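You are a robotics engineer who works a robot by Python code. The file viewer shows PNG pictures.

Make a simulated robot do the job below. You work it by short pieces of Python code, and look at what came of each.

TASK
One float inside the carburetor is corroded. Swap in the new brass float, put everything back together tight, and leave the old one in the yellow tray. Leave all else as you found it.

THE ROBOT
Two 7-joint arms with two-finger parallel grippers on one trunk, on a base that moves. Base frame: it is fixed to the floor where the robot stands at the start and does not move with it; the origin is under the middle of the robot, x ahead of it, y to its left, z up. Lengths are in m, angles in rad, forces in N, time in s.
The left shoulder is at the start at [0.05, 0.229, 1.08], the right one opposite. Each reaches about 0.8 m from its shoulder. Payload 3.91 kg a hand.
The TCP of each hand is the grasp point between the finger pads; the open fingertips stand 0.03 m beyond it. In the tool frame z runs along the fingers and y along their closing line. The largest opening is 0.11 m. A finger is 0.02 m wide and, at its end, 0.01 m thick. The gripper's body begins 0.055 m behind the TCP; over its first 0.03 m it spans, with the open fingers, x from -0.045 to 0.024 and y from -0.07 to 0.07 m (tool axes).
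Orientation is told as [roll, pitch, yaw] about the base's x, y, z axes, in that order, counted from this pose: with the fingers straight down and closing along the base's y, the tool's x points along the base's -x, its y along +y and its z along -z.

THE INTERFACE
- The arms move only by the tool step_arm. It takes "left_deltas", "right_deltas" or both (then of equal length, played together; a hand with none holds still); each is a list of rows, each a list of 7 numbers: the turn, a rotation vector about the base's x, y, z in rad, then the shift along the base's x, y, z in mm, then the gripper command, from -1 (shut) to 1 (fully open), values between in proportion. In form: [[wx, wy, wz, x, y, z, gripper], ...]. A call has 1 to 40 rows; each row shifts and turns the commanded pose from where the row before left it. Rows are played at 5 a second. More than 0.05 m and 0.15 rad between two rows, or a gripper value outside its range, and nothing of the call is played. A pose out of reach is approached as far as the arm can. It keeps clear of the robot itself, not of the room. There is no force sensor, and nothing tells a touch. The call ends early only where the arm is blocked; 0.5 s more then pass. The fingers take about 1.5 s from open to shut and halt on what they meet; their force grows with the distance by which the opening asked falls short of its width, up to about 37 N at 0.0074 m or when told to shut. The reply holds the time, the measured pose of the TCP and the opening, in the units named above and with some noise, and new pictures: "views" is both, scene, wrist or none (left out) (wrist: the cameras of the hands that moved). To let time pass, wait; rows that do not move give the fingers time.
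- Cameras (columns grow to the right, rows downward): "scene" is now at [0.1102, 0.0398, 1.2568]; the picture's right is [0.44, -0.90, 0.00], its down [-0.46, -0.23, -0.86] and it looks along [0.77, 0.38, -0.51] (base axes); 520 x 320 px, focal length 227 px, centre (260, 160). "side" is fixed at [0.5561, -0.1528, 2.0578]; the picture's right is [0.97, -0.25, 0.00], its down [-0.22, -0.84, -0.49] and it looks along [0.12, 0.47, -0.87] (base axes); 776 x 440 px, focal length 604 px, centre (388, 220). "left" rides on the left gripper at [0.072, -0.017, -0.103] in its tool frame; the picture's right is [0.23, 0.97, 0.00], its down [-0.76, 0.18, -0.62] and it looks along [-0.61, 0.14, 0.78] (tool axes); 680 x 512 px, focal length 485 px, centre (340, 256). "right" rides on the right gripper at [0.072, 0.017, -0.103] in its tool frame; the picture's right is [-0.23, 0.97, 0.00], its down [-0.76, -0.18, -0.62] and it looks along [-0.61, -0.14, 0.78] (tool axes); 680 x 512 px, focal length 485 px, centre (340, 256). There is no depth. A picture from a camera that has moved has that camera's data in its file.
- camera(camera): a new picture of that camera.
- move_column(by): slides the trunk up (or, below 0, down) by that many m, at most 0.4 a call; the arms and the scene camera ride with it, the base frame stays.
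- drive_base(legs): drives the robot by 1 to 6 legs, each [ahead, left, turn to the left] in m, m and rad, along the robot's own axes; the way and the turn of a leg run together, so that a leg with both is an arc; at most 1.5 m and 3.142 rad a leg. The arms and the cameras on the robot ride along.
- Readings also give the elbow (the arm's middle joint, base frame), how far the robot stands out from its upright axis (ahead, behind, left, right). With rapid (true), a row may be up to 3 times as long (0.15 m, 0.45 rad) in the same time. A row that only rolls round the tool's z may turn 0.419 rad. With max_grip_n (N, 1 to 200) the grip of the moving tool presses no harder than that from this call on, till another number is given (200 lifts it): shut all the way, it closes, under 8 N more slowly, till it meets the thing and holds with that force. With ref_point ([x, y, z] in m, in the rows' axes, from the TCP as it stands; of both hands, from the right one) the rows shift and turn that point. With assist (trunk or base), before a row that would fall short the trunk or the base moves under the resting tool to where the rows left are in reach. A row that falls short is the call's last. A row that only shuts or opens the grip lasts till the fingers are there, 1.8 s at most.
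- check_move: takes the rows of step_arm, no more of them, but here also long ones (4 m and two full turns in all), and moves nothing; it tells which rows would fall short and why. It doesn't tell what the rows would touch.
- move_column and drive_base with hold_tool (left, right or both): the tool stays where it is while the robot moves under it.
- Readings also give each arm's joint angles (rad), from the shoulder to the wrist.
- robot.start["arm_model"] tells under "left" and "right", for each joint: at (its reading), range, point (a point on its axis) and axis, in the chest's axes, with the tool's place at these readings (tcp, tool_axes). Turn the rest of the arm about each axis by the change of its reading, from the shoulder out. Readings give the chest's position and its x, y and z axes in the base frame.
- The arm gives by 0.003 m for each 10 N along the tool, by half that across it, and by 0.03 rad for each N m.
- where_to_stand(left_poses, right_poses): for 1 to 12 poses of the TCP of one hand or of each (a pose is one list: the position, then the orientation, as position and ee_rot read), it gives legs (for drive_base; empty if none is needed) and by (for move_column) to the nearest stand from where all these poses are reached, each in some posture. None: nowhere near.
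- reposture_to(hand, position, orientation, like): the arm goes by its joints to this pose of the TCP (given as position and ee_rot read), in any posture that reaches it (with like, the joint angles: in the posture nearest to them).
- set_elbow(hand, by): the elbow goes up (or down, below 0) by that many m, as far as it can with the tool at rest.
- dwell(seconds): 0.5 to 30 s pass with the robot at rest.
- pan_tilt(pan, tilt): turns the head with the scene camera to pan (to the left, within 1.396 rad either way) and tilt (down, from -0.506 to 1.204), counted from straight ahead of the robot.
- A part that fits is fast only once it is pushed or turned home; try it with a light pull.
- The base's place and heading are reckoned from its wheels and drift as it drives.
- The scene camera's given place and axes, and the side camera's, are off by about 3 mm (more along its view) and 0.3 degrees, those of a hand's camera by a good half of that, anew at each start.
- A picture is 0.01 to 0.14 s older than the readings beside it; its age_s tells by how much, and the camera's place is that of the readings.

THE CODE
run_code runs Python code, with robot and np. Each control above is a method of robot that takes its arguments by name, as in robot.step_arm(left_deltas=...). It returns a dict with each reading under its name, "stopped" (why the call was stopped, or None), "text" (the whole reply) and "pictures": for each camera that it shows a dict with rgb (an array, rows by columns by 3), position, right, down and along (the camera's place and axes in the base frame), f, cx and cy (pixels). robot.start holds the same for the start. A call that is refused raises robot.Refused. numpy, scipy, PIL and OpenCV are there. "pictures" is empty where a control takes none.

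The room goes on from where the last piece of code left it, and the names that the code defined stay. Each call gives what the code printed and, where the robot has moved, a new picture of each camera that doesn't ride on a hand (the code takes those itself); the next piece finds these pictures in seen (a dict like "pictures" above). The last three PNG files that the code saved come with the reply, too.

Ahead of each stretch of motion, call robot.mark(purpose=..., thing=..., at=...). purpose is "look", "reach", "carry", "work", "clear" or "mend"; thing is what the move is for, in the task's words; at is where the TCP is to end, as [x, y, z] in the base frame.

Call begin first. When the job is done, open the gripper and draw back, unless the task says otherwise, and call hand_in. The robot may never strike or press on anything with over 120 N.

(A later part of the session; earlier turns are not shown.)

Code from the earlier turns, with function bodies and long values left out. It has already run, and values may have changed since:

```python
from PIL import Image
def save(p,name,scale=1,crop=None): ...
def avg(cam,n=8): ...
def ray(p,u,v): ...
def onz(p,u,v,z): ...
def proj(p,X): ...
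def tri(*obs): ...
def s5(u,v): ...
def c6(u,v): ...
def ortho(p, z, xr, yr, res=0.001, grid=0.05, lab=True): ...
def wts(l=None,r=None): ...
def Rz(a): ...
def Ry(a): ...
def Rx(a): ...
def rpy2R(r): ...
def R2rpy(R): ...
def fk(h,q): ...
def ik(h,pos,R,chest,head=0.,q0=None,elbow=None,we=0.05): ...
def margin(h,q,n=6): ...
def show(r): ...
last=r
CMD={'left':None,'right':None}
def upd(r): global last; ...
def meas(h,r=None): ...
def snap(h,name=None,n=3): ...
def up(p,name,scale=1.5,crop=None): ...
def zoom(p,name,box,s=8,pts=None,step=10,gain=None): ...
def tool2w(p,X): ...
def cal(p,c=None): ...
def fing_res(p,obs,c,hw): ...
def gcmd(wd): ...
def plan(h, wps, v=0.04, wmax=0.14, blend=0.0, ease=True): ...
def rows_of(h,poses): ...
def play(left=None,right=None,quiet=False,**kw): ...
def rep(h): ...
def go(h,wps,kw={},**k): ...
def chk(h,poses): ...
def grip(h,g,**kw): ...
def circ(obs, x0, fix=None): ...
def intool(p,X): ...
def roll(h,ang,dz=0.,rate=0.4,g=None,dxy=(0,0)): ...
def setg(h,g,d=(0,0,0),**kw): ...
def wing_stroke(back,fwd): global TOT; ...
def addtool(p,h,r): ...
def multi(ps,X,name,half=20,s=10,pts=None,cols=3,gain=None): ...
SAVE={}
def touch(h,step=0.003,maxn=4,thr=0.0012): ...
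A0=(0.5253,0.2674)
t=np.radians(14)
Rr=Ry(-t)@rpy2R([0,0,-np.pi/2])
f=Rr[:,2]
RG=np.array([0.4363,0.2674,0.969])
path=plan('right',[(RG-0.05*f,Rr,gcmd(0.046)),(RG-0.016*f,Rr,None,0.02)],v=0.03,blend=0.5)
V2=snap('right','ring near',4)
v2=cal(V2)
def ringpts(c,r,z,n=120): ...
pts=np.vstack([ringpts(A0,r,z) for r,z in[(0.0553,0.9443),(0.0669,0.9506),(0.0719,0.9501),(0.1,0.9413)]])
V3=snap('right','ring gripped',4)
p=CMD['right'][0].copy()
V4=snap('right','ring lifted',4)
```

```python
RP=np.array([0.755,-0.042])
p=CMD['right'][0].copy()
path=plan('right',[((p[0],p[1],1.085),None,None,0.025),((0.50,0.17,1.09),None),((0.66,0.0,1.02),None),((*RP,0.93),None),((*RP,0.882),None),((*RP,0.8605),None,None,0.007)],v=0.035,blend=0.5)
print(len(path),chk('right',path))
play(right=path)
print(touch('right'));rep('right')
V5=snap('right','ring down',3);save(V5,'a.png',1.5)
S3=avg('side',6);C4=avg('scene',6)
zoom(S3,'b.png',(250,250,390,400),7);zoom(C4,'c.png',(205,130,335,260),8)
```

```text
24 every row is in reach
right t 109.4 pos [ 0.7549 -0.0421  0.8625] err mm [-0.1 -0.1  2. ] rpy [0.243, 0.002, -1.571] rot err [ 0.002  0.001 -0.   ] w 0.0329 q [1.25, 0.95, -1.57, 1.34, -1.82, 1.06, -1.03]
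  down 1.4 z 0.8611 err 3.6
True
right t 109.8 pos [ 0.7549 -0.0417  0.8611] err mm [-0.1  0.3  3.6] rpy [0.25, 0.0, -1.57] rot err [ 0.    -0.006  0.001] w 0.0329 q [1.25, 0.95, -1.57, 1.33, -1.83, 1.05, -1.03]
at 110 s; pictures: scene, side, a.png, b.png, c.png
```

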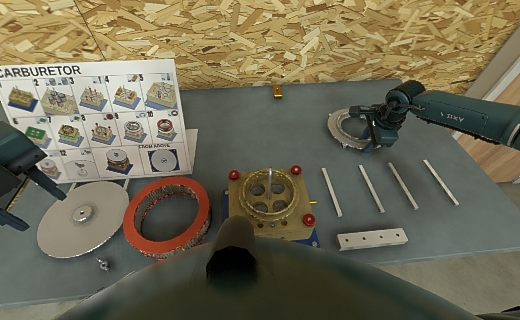

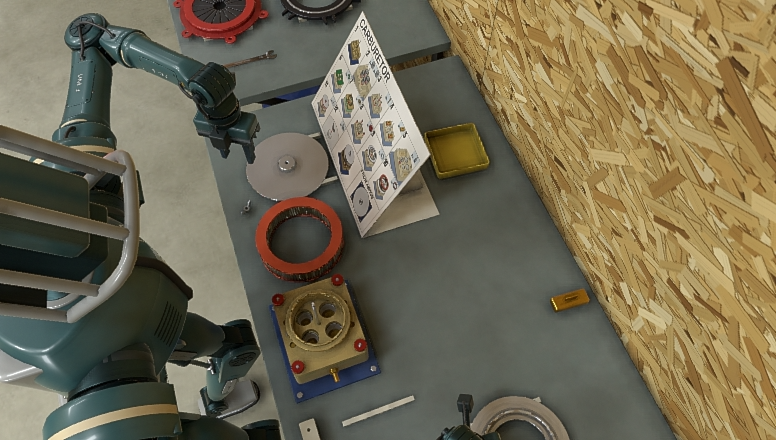

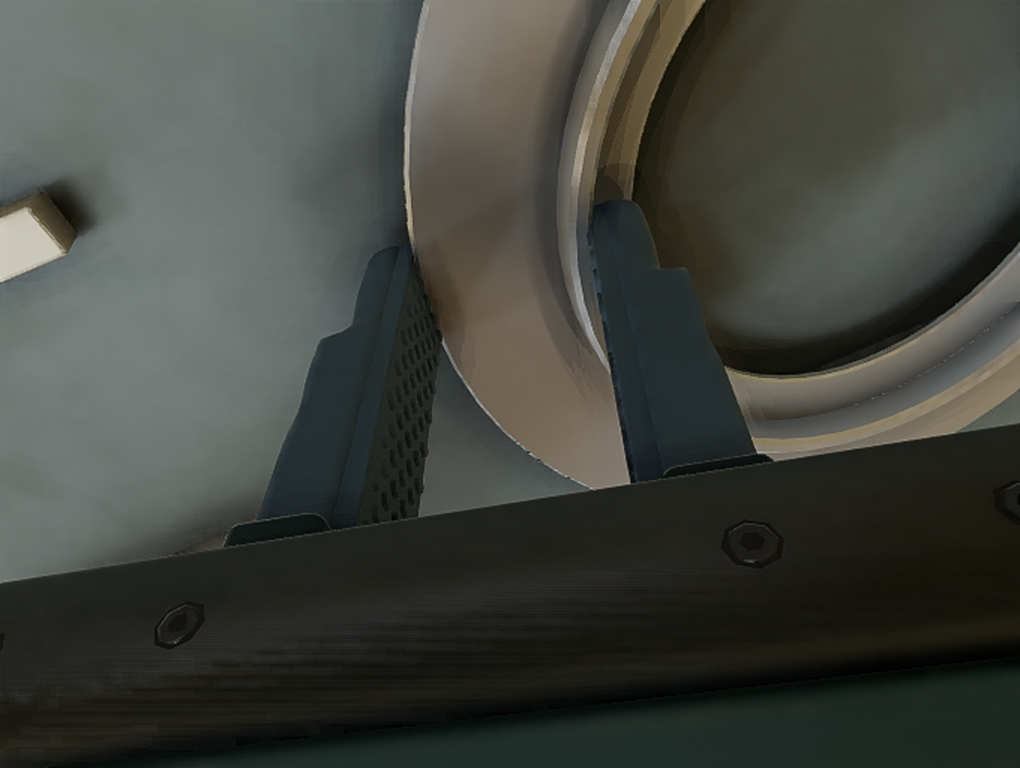

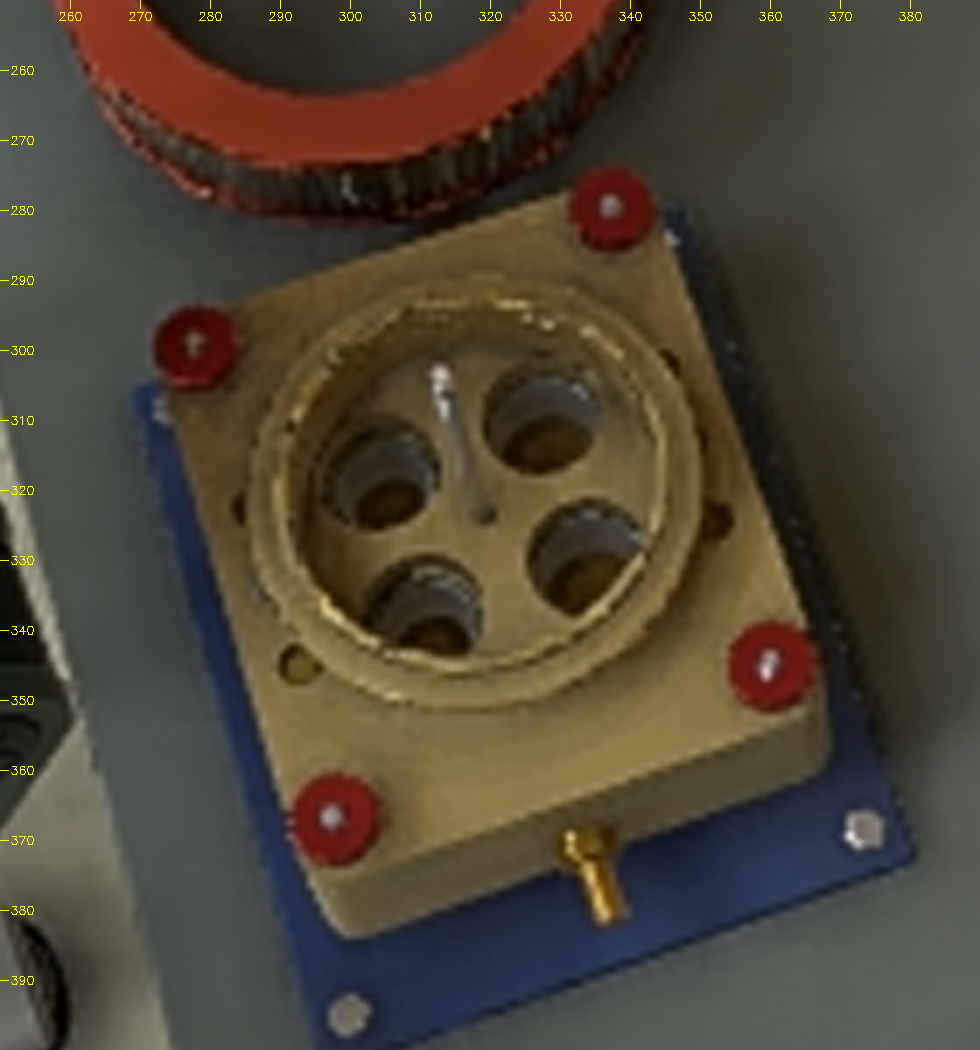

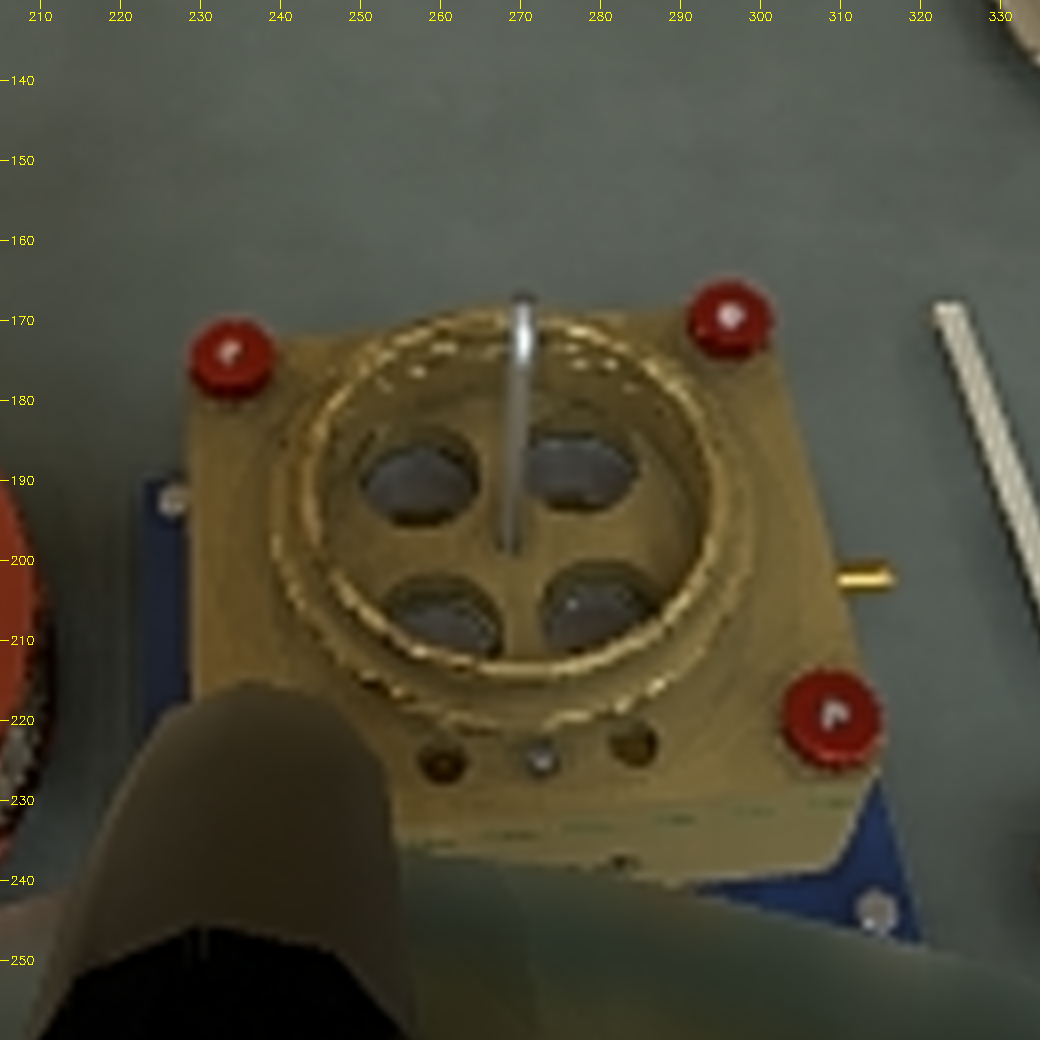

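```python
N={}
N['NR']=tri((S3,297.4,366.7),(C4,309.3,219.3));N['FR']=tri((S3,359.8,344.8),(C4,296.3,169.4));N['FL']=tri((S3,337.1,279.4),(C4,233.8,174))
print(N,onz(S3,277.9,299,0.933),tri((S3,313,302.8),(C4,270.4,167.5)))
v4=cal(V4);print('FR by hand',tri((v4,657,162),(S3,359.8,344.8),(C4,296.3,169.4)))
for uv in [(436,157),(440,179),(459,180),(504,303)]:
    o,d=ray(v4,*uv);o=intool(V4,o);d=d@V4['R'];X=o+d*(0.0095-o[0])/d[0];print('finger back',X,X[1]-V4['w']/2)
```

```text
{'NR': (array([0.4699, 0.1914, 0.9305]), [0.0012, 0.0012]), 'FR': (array([0.5933, 0.2026, 0.9299]), [0.0013, 0.0013]), 'FL': (array([0.5807, 0.3458, 0.9315]), [0.0011, 0.0011])} [0.4584 0.3349 0.933 ] (array([0.5259, 0.2693, 1.0258]), [0.002, 0.002])
FR by hand (array([0.5936, 0.2028, 0.9293]), [0.0004, 0.0012, 0.0015])
finger back [0.0095 0.027  0.0147] 0.010624821730599917
finger back [0.0095 0.0263 0.0035] 0.00988469150456191
finger back [0.0095 0.0305 0.0013] 0.014067503015385768
finger back [ 0.0095  0.0302 -0.0407] 0.013806621051688676
at 110 s; pictures: none, as the robot has not moved
```

```python
robot.mark(purpose='clear',thing='air cleaner base ring',at=[0.745,-0.042,0.91])
p=np.array([*RP,0.8622])
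play(right=[[p,Rr,-1],[p,Rr,gcmd(0.046)]])
V6=snap('right','ring released');SAVE['ring']=dict(p=p.copy(),R=Rr.copy(),pic=V6,m=meas('right'))
robot.mark(purpose='reach',thing='near right thumb nut',at=[0.469,0.190,0.947])
path=plan('right',[(p-0.03*f,Rr,None,0.015),((0.62,0.04,1.0),-2.2),((0.4693,0.190,1.01),-3.1,gcmd(0.032))],v=0.04,blend=0.8)
print(chk('right',path))
play(right=path)
V7=snap('right','NR hover',4);save(V7,'a.png',2)
u,v=proj(cal(V7),[0.4695,0.1905,0.928]);zoom(V7,'b.png',(u-60,v-60,u+60,v+60),8)
```

```text
right t 110.5 pos [ 0.7552 -0.0411  0.8624] err mm [0.2 0.9 0.2] rpy [0.249, 0.001, -1.57] rot err [ 0.001 -0.005  0.001] w 0.0461 q [1.25, 0.95, -1.57, 1.34, -1.83, 1.06, -1.02]
every row is in reach
right t 114.1 pos [0.4712 0.1892 1.0086] err mm [ 1.9 -0.8 -1.4] rpy [0.004, 0.0, -3.1] rot err [-0.004 -0.    -0.   ] w 0.0323 q [1.48, 0.74, -1.48, 2.38, -1.6, 1.64, 1.68]
at 114 s; pictures: scene, side, a.png, b.png
```

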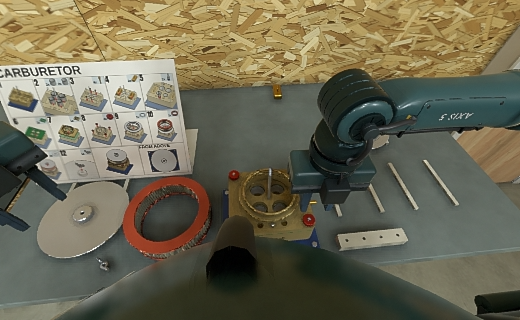

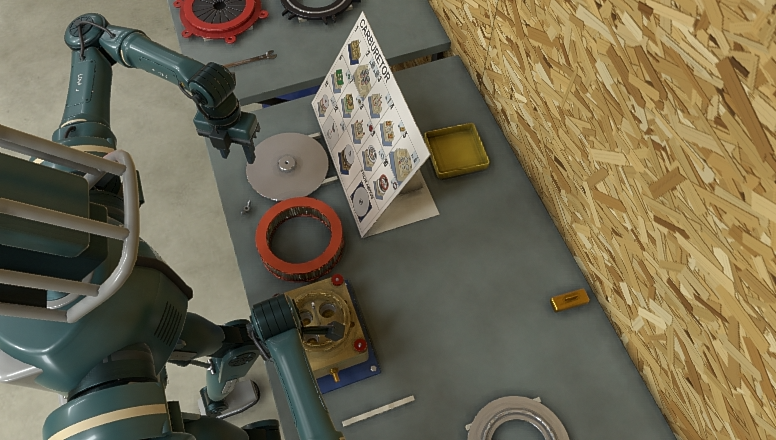

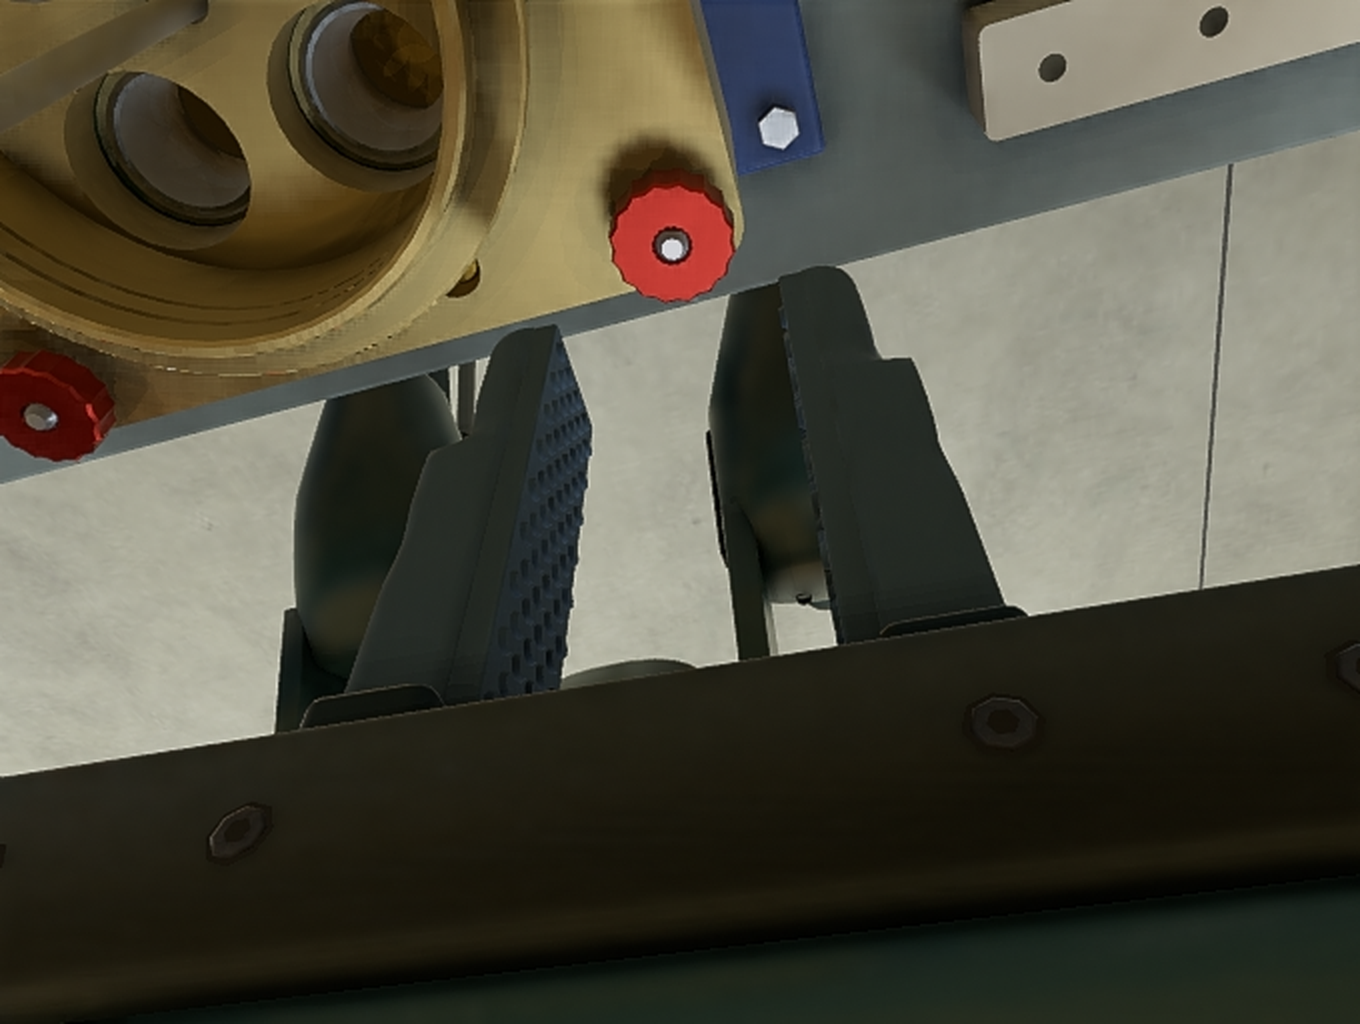

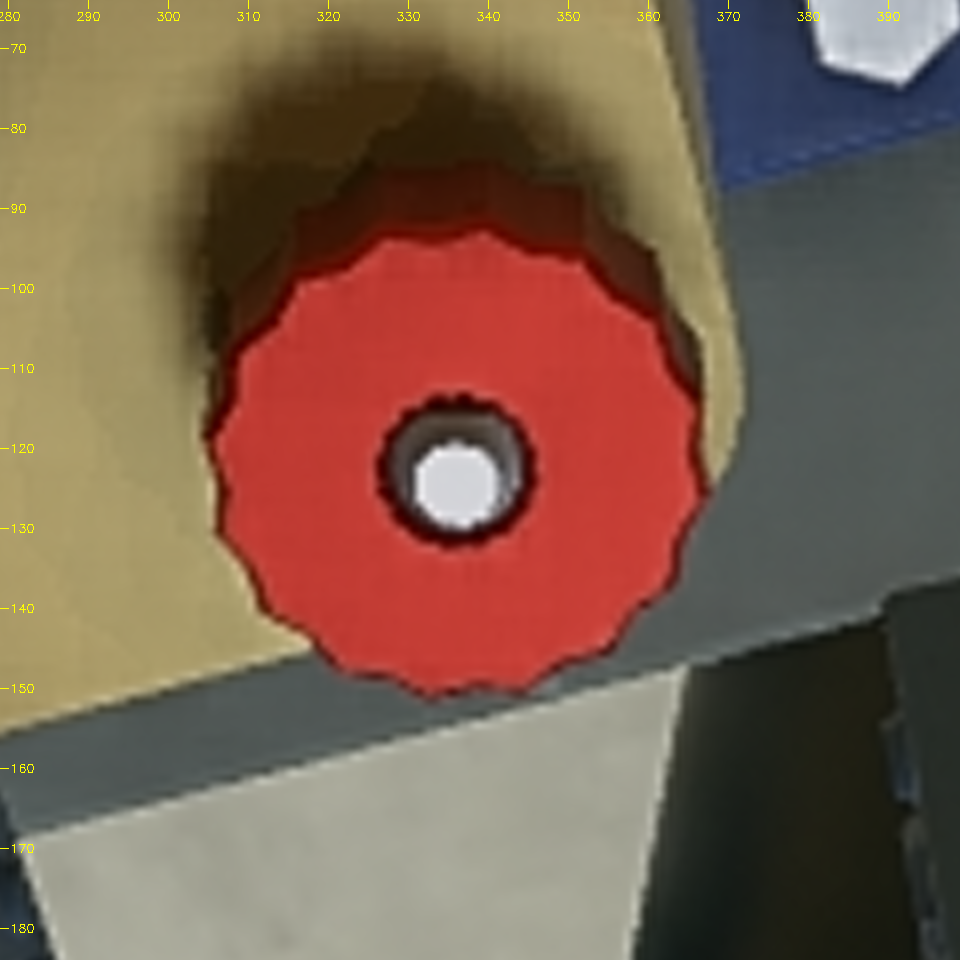

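```python
go('right',[((0.4690,0.1903,0.972),-4.33,gcmd(0.032))])
V8=snap('right','NR near',4)
u,v=proj(cal(V8),[0.4695,0.1905,0.928]);zoom(V8,'b.png',(u-70,v-70,u+70,v+70),7)
```

```text
right t 116.8 pos [0.4694 0.1913 0.9725] err mm [0.4 1.  0.5] rpy [0.004, 0.001, 1.953] rot err [-0.002  0.003 -0.   ] w 0.0323 q [1.38, 0.74, -1.52, 2.38, -1.73, 1.62, 2.91]
at 117 s; pictures: scene, side, b.png
```

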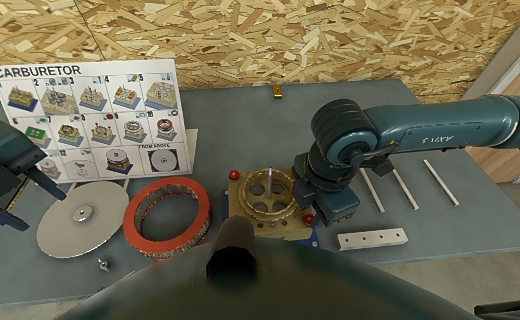

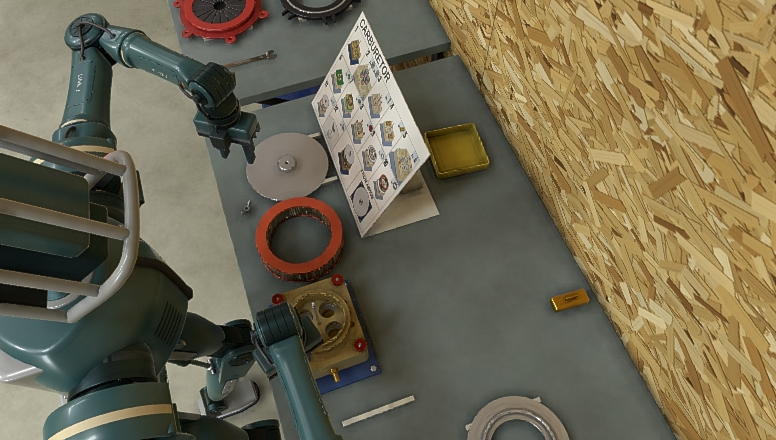

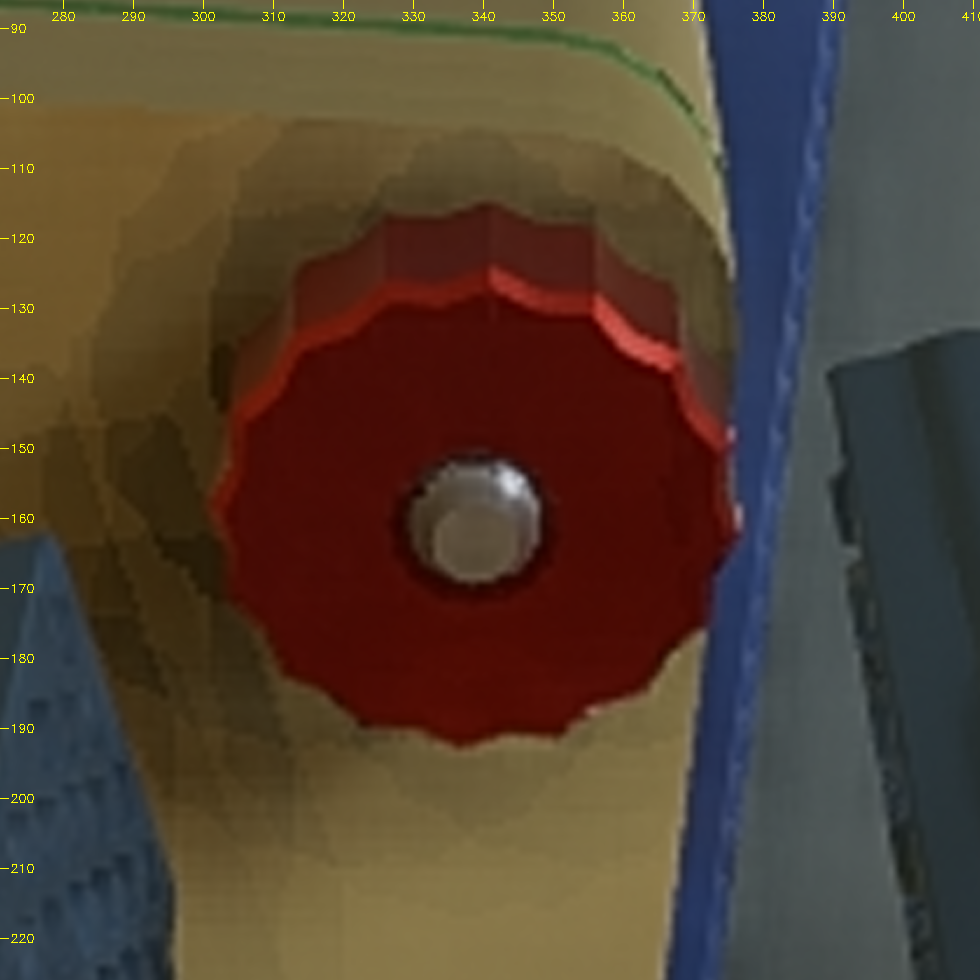

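```python
v7,v8=cal(V7),cal(V8)
print('stud tip',tri((v7,336.2,124.8),(v8,338.9,163.8)))
print('nut top',tri((v7,336.2,123),(v8,338.8,160.3)))
c,e=circ([(v7,[(304.8,118),(367.7,125),(333,151.5),(311,140),(363.5,138)]),(v8,[(341,124.3),(301,158),(376.5,162),(337,193),(356,127.5)])],(0.469,0.19,0.927,0.012));print(c,e)
print('wheel bottom',circ([(v8,[(341,115),(356,118.5),(326,116.5),(367.5,127)])],(c[0],c[1],0.92,c[3]),fix=[0,1,3]))
print('NL',onz(v7,20.5,208.5,0.930))
```

```text
stud tip (array([0.4703, 0.1914, 0.9312]), [0.0003, 0.0003])
nut top (array([0.4702, 0.1914, 0.929 ]), [0.0002, 0.0002])
[0.4702 0.1913 0.929  0.0124] 0.188
wheel bottom (array([0.4702, 0.1913, 0.9215, 0.0124]), 0.117)
NL [0.4577 0.3339 0.93  ]
at 117 s; pictures: none, as the robot has not moved
```

```python
def err(h): return meas(h)[0]-CMD[h][0]
NUT={'NR':np.array([0.4702,0.1913])}
e=err('right')
go('right',[((NUT['NR'][0]-e[0]*0.5,NUT['NR'][1]-e[1]*0.5,0.948),None,None,0.012)])
grip('right',-1)
V9=snap('right','NR gripped');z0=last['right_position'][2]
robot.mark(purpose='work',thing='near right thumb nut (unscrew)',at=[0.470,0.191,0.952])
play(right=roll('right',5.8,dz=0.004,rate=0.41))
V10=snap('right','NR stroke 1')
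Image.fromarray(np.hstack([zoom(V9,None,(270,130,410,270),5),zoom(V10,None,(270,130,410,270),5)])).save('a.png')
```

```text
right t 117.9 pos [0.4698 0.1919 0.9486] err mm [-0.2  1.1  0.6] rpy [0.004, 0.001, 1.955] rot err [-0.002  0.003  0.002] w 0.0323 q [1.33, 0.74, -1.57, 2.36, -1.81, 1.59, 2.89]
right t 118.4 pos [0.4696 0.1918 0.9486] err mm [-0.4  1.   0.6] rpy [0.004, 0.001, 1.955] rot err [-0.002  0.003  0.002] w 0.0241 q [1.33, 0.74, -1.57, 2.36, -1.81, 1.59, 2.89]
right t 121.9 pos [0.4706 0.1905 0.9484] err mm [ 0.6 -0.3 -3.6] rpy [0.002, 0.001, 1.475] rot err [-0.001  0.002  0.005] w 0.0239 q [1.66, 0.7, -1.91, 2.36, -1.72, 1.32, -2.86]
at 122 s; pictures: scene, side, a.png
```

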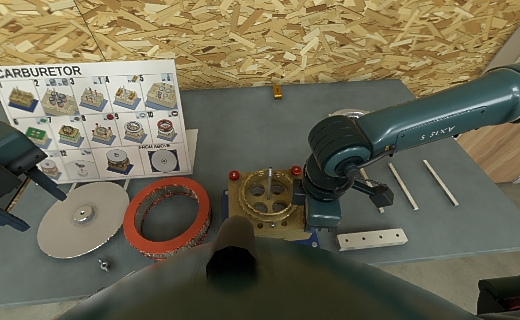

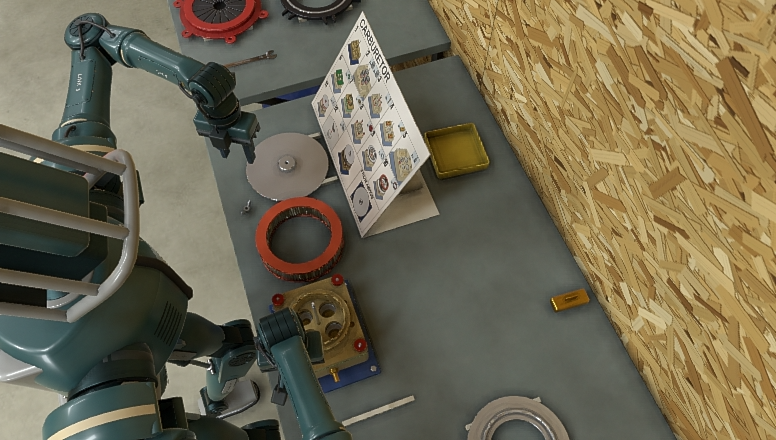

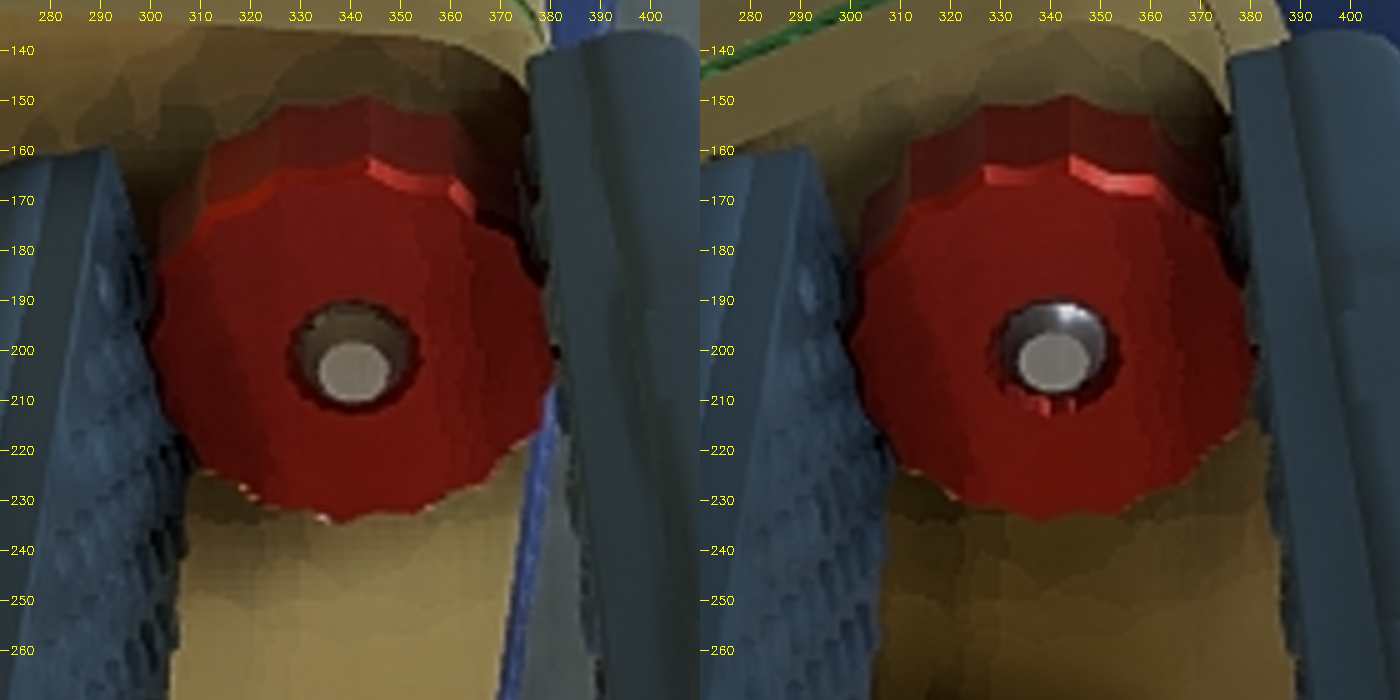

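```python
def thumb_stroke(k,ang=5.8,zb=0.948,pull=0.0035):
    # k strokes are already done
    p=CMD['right'][0]
    play(right=setg('right',gcmd(0.032)),quiet=True)
    play(right=roll('right',-ang,dz=zb+k*0.00092-p[2],rate=0.415),quiet=True)
    play(right=setg('right',-1),quiet=True)
    za=last['right_position'][2]
    play(right=roll('right',ang,dz=0.00092+pull,rate=0.415))
    rise=(last['right_position'][2]-za)*1000
    print('stroke',k+1,'rise',round(rise,1))
    return rise>2.8
ims=[]
for k in range(1,5):
    fr=thumb_stroke(k);V=snap('right','NR stroke');ims.append(zoom(V,None,(280,130,400,250),3))
    if fr: print('FREE');break
Image.fromarray(np.hstack(ims)).save('a.png')
```

```text
right t 129.9 pos [0.4699 0.19   0.9511] err mm [-0.1 -0.8 -2.2] rpy [0.004, 0.004, 1.466] rot err [-0.004  0.004 -0.004] w 0.0238 q [1.67, 0.7, -1.92, 2.36, -1.71, 1.32, -2.86]
stroke 2 rise 1.2
right t 138.3 pos [0.4701 0.1888 0.9519] err mm [ 0.1 -2.  -2.4] rpy [0.004, 0.005, 1.47] rot err [-0.005  0.004 -0.   ] w 0.024 q [1.67, 0.7, -1.91, 2.36, -1.71, 1.33, -2.86]
stroke 3 rise 1.2
right t 146.3 pos [0.4711 0.191  0.9562] err mm [1.1 0.2 1. ] rpy [0.004, 0.001, 1.471] rot err [-0.001  0.004  0.001] w 0.0236 q [1.67, 0.7, -1.89, 2.36, -1.7, 1.34, -2.87]
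stroke 4 rise 4.2
FREE
at 146 s; pictures: scene, side, a.png
```

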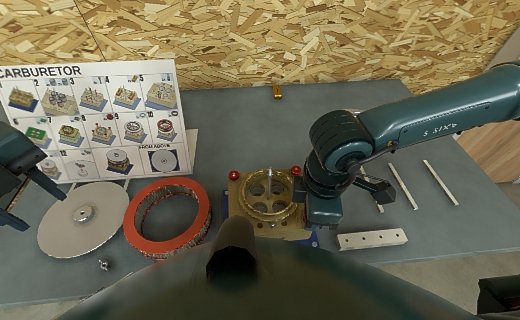

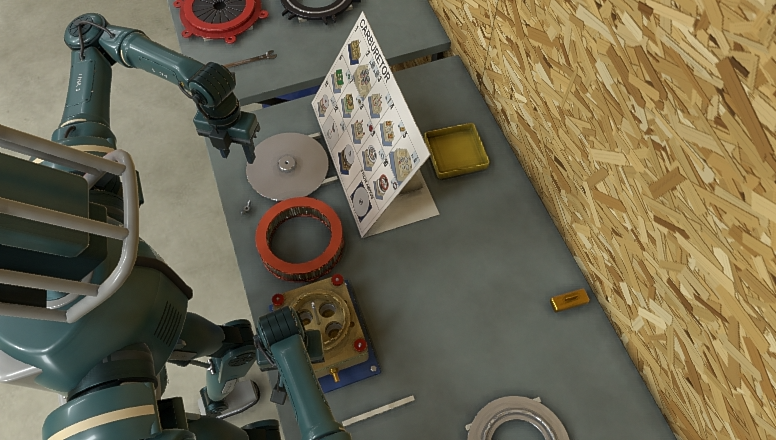

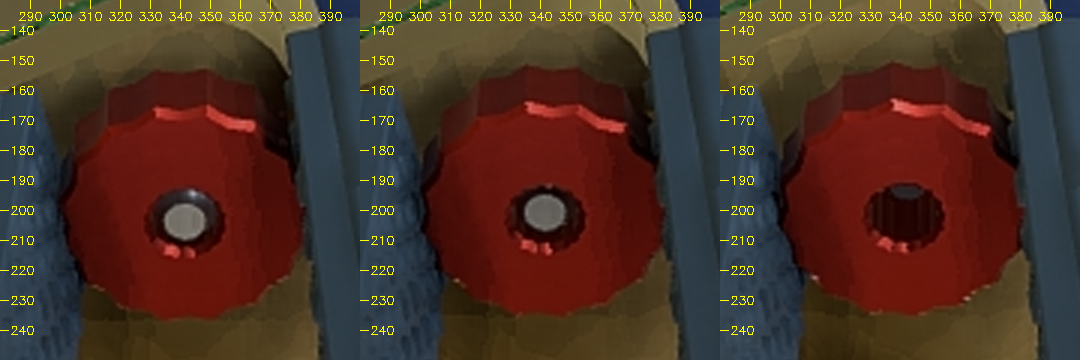

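```python
YAW={'right':1.47}
def planyaw(h,wps,y0,v=0.04,wmax=0.38,blend=0.6):
    # upright hand; yaw is not wrapped. wps: (pos,yaw,grip[,speed])
    p,R,g=CMD[h];P=[p];Y=[y0];G=[g];T=[0.]
    for wp in wps:
        p2=np.array(wp[0],float);y2=Y[-1] if wp[1] is None else wp[1];g2=G[-1] if len(wp)<3 or wp[2] is None else wp[2]
        vv=wp[3] if len(wp)>3 else v
        T.append(T[-1]+max(np.linalg.norm(p2-P[-1])/vv,abs(y2-Y[-1])/wmax,1e-3));P.append(p2);Y.append(y2);G.append(g2)
    T=np.array(T);P=np.array(P);e=min(1.5,T[-1]);n=max(1,int(np.ceil(T[-1]+e)))
    tt=np.arange(1,n+1)/n*(T[-1]+e)
    s=np.clip(np.where(tt<e,tt**2/(2*e),np.where(tt>T[-1],T[-1]-(T[-1]+e-tt)**2/(2*e),tt-e/2)),0,T[-1]);s[-1]=T[-1]
    out=[]
    for x in s:
        b=min(blend,x,T[-1]-x);xs=np.linspace(x-b,x+b,9)
        out.append([np.array([np.interp(xs,T,P[:,i]).mean() for i in range(3)]),rpy2R([0,0,np.interp(xs,T,Y).mean()]),float(np.interp(x,T,G))])
    return out
def goy(h,wps,kw={},**k):
    path=planyaw(h,wps,YAW[h],**k)
    r=play(**{h:path},**kw)
    for wp in wps:
        if wp[1] is not None: YAW[h]=wp[1]
    return r
PK={'NR':np.array([0.72,0.16]),'FR':np.array([0.715,0.215]),'FL':np.array([0.71,0.27]),'NL':np.array([0.705,0.325])}
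SAVE['NR_off']=dict(p=CMD['right'][0].copy(),m=meas('right'),pic=V,yaw=1.47)
robot.mark(purpose='carry',thing='near right thumb nut',at=[*PK['NR'],0.855])
p=CMD['right'][0].copy()
goy('right',[((p[0],p[1],0.978),None,None,0.01)],kw={'quiet':True})
V11=snap('right','NR lifted');zoom(V11,'a.png',(260,90,420,270),5)
wps=[((0.52,0.175,0.995),0.9),((0.69,0.16,0.98),-0.9),((*PK['NR'],0.90),-1.57),((*PK['NR'],0.87),None),((*PK['NR'],0.8535),None,None,0.007)]
try:
    goy('right',wps)
except robot.Refused as e:
    print('refused',e)
```

```text
refused row 2 steps farther than a row can; nothing moved
at 147 s; pictures: scene, side, a.png
```

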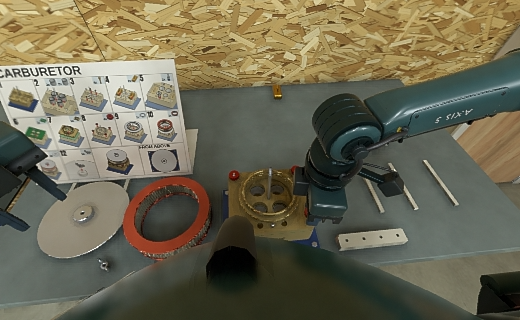

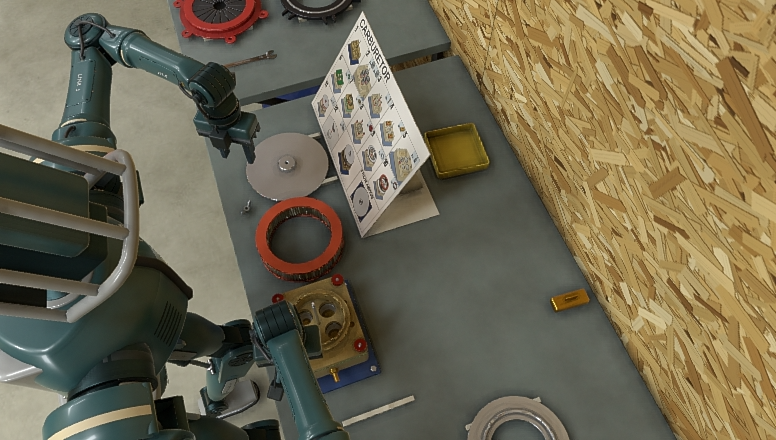

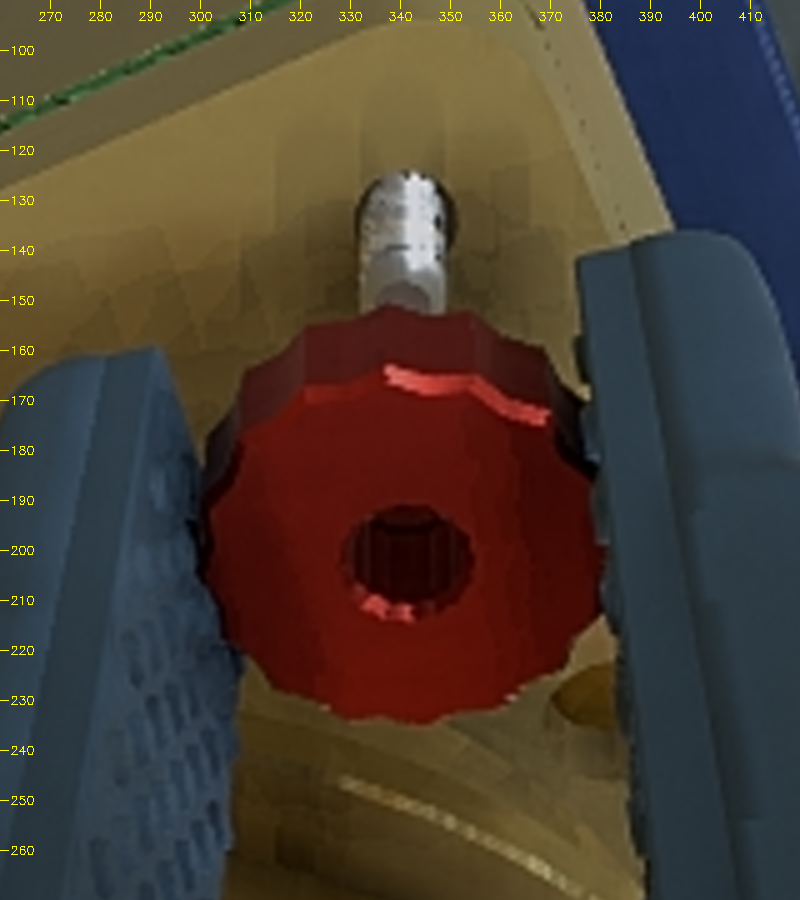

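```python
_planyaw=planyaw
def planyaw(h,wps,y0,v=0.04,wmax=0.145,blend=0.6): return _planyaw(h,wps,y0,v,wmax,blend)
wps=[((0.52,0.175,0.995),1.2),((0.69,0.16,0.98),0.3),((*PK['NR'],0.90),-0.1),((*PK['NR'],0.87),-0.2),((*PK['NR'],0.8535),None,None,0.007)]
goy('right',wps)
print(touch('right'));rep('right')
V12=snap('right','NR down');zoom(V12,'a.png',(260,90,420,270),5)
```

```text
right t 150.9 pos [0.7201 0.1601 0.8556] err mm [0.1 0.1 2.1] rpy [-0.001, 0.0, -0.2] rot err [-0.001  0.     0.   ] w 0.0236 q [1.44, 0.49, -1.88, 1.27, -1.58, 1.18, -2.06]
  down 4.3 z 0.8513 err 0.8
  down 0.5 z 0.8508 err 3.3
True
right t 151.9 pos [0.7211 0.1597 0.8508] err mm [ 1.1 -0.3  3.3] rpy [-0.001, -0.002, -0.2] rot err [-0.001 -0.002 -0.   ] w 0.0236 q [1.43, 0.49, -1.88, 1.26, -1.58, 1.18, -2.06]
at 152 s; pictures: scene, side, a.png
```

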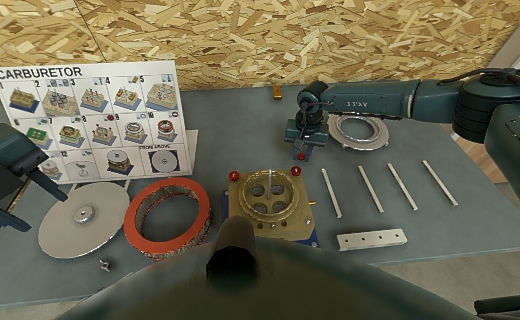

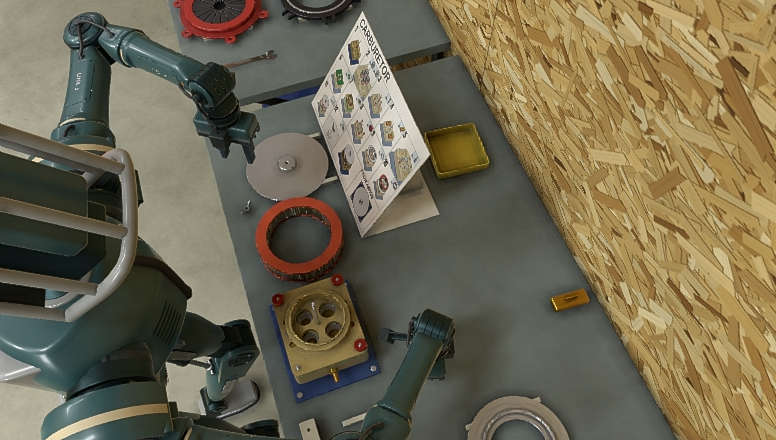

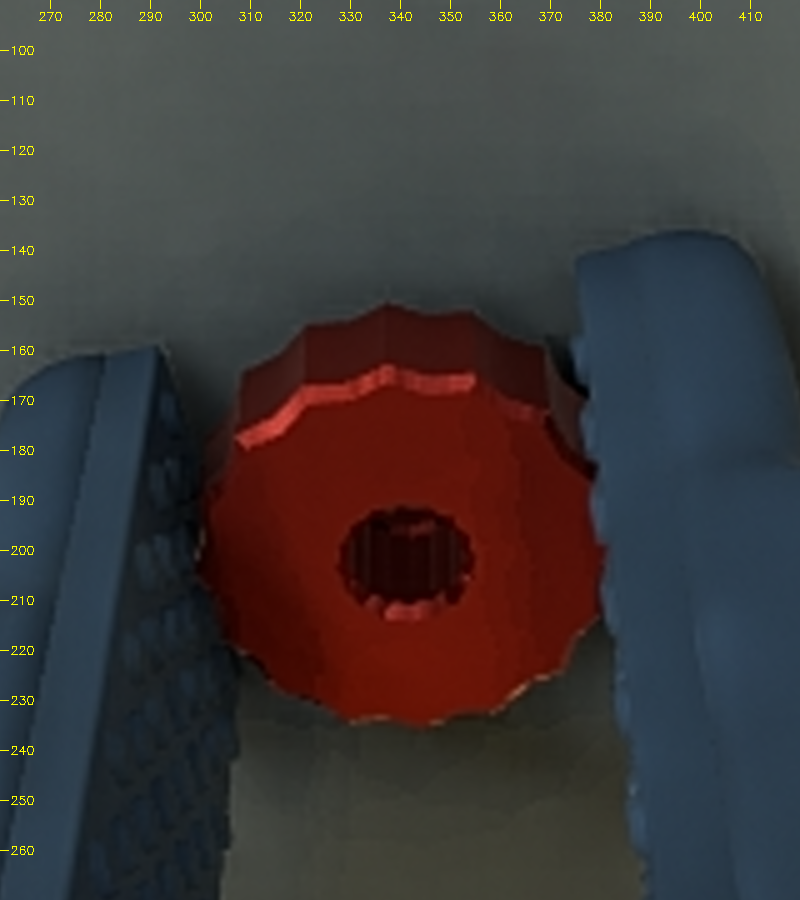

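```python
def release(h,z,wd,name,yaw=None):
    p=CMD[h][0].copy();p[2]=z;R=CMD[h][1]
    play(**{h:[[p,R,CMD[h][2]],[p,R,gcmd(wd)]]})
    V=snap(h,name+' released');SAVE[name]=dict(p=p.copy(),R=R.copy(),pic=V,m=meas(h),yaw=yaw);return V
robot.mark(purpose='clear',thing='near right thumb nut',at=[*PK['NR'],0.88])
V13=release('right',0.8505,0.034,'NR',YAW['right'])
ca,sa=np.cos(0.088),np.sin(0.088)
NUT['FR']=NUT['NR']+0.124*np.array([ca,sa]);NUT['NL']=NUT['NR']+0.144*np.array([-sa,ca]);NUT['FL']=NUT['FR']+0.144*np.array([-sa,ca]);print(NUT)
robot.mark(purpose='reach',thing='far right thumb nut',at=[*NUT['FR'],0.948])
goy('right',[((*PK['NR'],0.875),None,None,0.02),((0.71,0.165,0.96),-1.0),((0.62,0.195,0.995),-2.0),((*NUT['FR'],0.974),-2.6)])
V14=snap('right','FR near',4)
u,v=proj(cal(V14),[*NUT['FR'],0.929])
Image.fromarray(np.hstack([zoom(V13,None,(270,130,410,270),5),zoom(V14,None,(u-70,v-70,u+70,v+70),5,proj(cal(V14),[[*NUT['FR'],0.9312]]))])).save('a.png')
```

```text
right t 152.6 pos [0.7204 0.1598 0.8528] err mm [ 0.4 -0.2  2.3] rpy [-0.001, -0.002, -0.199] rot err [-0.001 -0.002  0.001] w 0.0339 q [1.44, 0.49, -1.88, 1.27, -1.58, 1.18, -2.06]
{'NR': array([0.4702, 0.1913]), 'FR': array([0.5937, 0.2022]), 'NL': array([0.4575, 0.3347]), 'FL': array([0.5811, 0.3456])}
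right t 157.0 pos [0.5943 0.2029 0.9745] err mm [0.6 0.7 0.5] rpy [0.003, -0.001, -2.605] rot err [-0.003 -0.001 -0.005] w 0.0339 q [1.75, 0.61, -1.91, 1.92, -1.51, 1.31, 0.82]
at 157 s; pictures: scene, side, a.png
```

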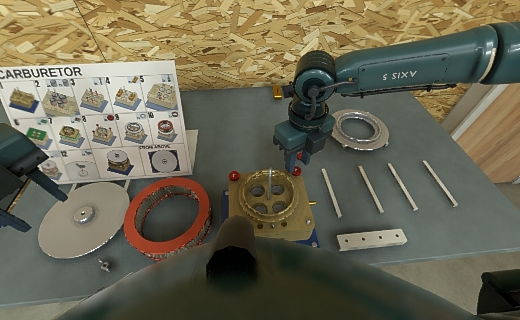

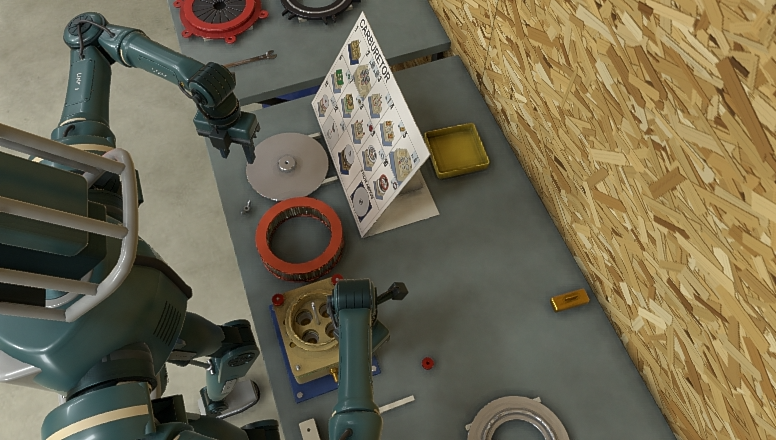

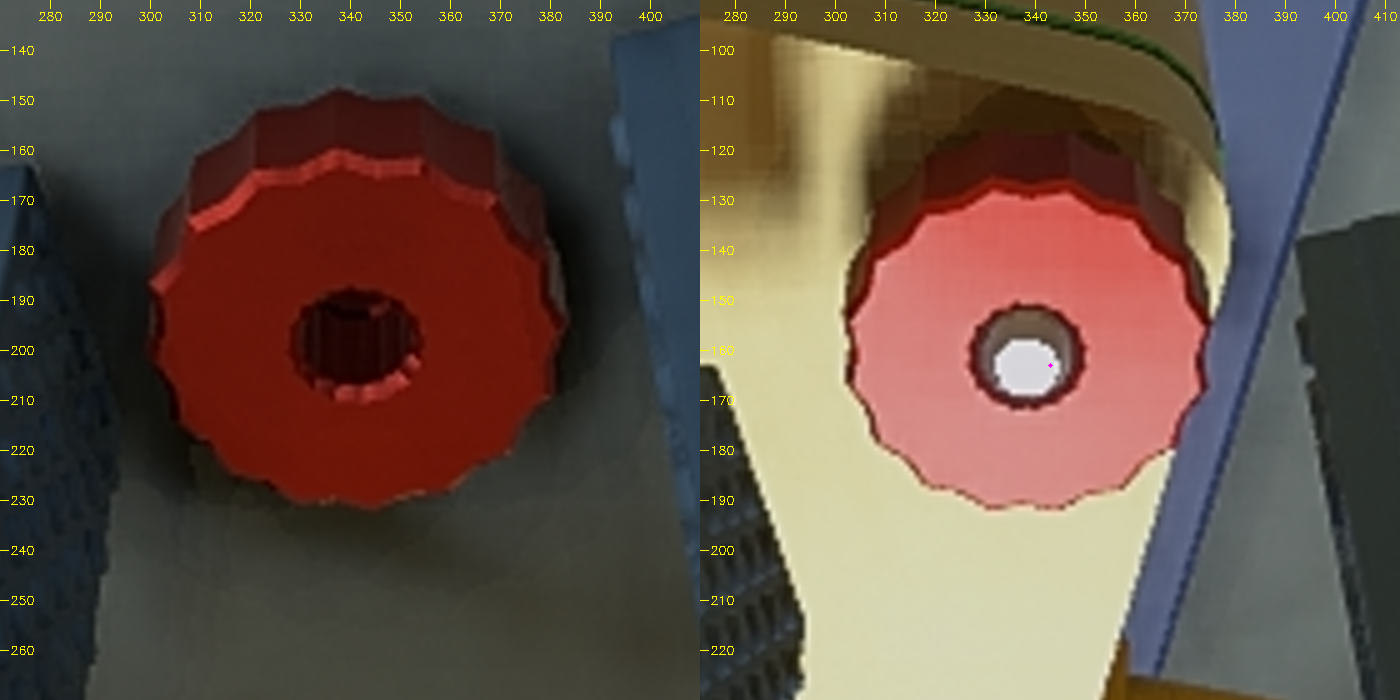

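```python
NUT['FR']=onz(cal(V14),338.3,163.3,0.9312)[:2];print(NUT['FR'])
def rolly(h,ang,**k):
    kw=k.pop('kw',{})
    r=play(**{h:roll(h,ang,**k)},**kw);YAW[h]+=ang;return r
def take_thumb(nm,words):
    e=err('right')
    goy('right',[((NUT[nm][0]-e[0]*0.6,NUT[nm][1]-e[1]*0.6,0.9478),None,gcmd(0.032),0.012)])
    grip('right',-1)
    V=snap('right',nm+' gripped')
    robot.mark(purpose='work',thing=words+' (unscrew)',at=[*NUT[nm],0.952])
    return V
def regrip(h,back,z,wd=0.032):
    p=CMD[h][0]
    play(**{h:setg(h,gcmd(wd))},quiet=True)
    rolly(h,back,dz=z-p[2],rate=0.415,kw={'quiet':True})
    play(**{h:setg(h,-1)},quiet=True)
V15=take_thumb('FR','far right thumb nut')
a=last['right_joint angles'][6]+2.88;tot=a
rolly('right',a,dz=a/6283,rate=0.415)
ims=[zoom(V15,None,(280,130,400,250),3),zoom(snap('right','FR s1'),None,(280,130,400,250),3)]
for k in range(2):
    regrip('right',-5.8,0.948+tot/6283)
    rolly('right',5.8,dz=0.0009,rate=0.415);tot+=5.8
regrip('right',-5.8,0.948+tot/6283);za=last['right_position'][2]
for a,dz in[(17.9-tot,0.004),(1.5,0.0003),(tot+5.8-19.4,0.0003)]:
    rolly('right',a,dz=dz,rate=0.415);tot+=a
    print('tot',tot,'rise',round((last['right_position'][2]-za)*1000,1))
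    ims.append(zoom(snap('right','FR s'),None,(280,130,400,250),3))
    if last['right_position'][2]-za>0.003: break
Image.fromarray(np.hstack(ims)).save('a.png')
```

```text
[0.5931 0.2036]
right t 158.3 pos [0.5948 0.2021 0.9488] err mm [ 2.  -1.1  1. ] rpy [0.004, -0.002, -2.602] rot err [-0.004 -0.    -0.002] w 0.0324 q [1.7, 0.6, -1.94, 1.91, -1.57, 1.26, 0.83]
right t 159.0 pos [0.5947 0.2023 0.9489] err mm [ 1.9 -0.9  1.1] rpy [0.004, -0.002, -2.602] rot err [-0.004 -0.    -0.002] w 0.0236 q [1.7, 0.6, -1.93, 1.91, -1.56, 1.26, 0.83]
right t 161.8 pos [0.5928 0.2022 0.9504] err mm [ 0. -1.  2.] rpy [0.002, 0.0, 1.111] rot err [ 0.001  0.002 -0.002] w 0.0235 q [1.68, 0.61, -1.91, 1.92, -1.57, 1.28, -2.88]
right t 170.5 pos [0.5937 0.2037 0.9501] err mm [0.9 0.5 0.6] rpy [0.001, -0.003, 1.113] rot err [ 0.003 -0.     0.   ] w 0.0234 q [1.69, 0.61, -1.91, 1.92, -1.57, 1.28, -2.88]
right t 178.5 pos [0.5928 0.2037 0.9523] err mm [0.  0.5 1.9] rpy [0.0, 0.003, 1.111] rot err [-0.003  0.001 -0.002] w 0.0236 q [1.71, 0.61, -1.91, 1.92, -1.56, 1.29, -2.88]
right t 185.0 pos [0.5938 0.203  0.9525] err mm [ 1.  -0.2 -1.9] rpy [-0.001, -0.005, -2.099] rot err [-0.004  0.003  0.001] w 0.0239 q [1.7, 0.61, -1.93, 1.91, -1.56, 1.27, 0.33]
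tot 17.9 rise 0.5
right t 186.4 pos [0.593  0.203  0.9567] err mm [ 0.2 -0.2  2. ] rpy [0.004, -0.005, -0.598] rot err [ 0.    -0.006  0.002] w 0.0238 q [1.68, 0.62, -1.9, 1.92, -1.58, 1.29, -1.17]
tot 19.4 rise 4.7
at 186 s; pictures: scene, side, a.png
```

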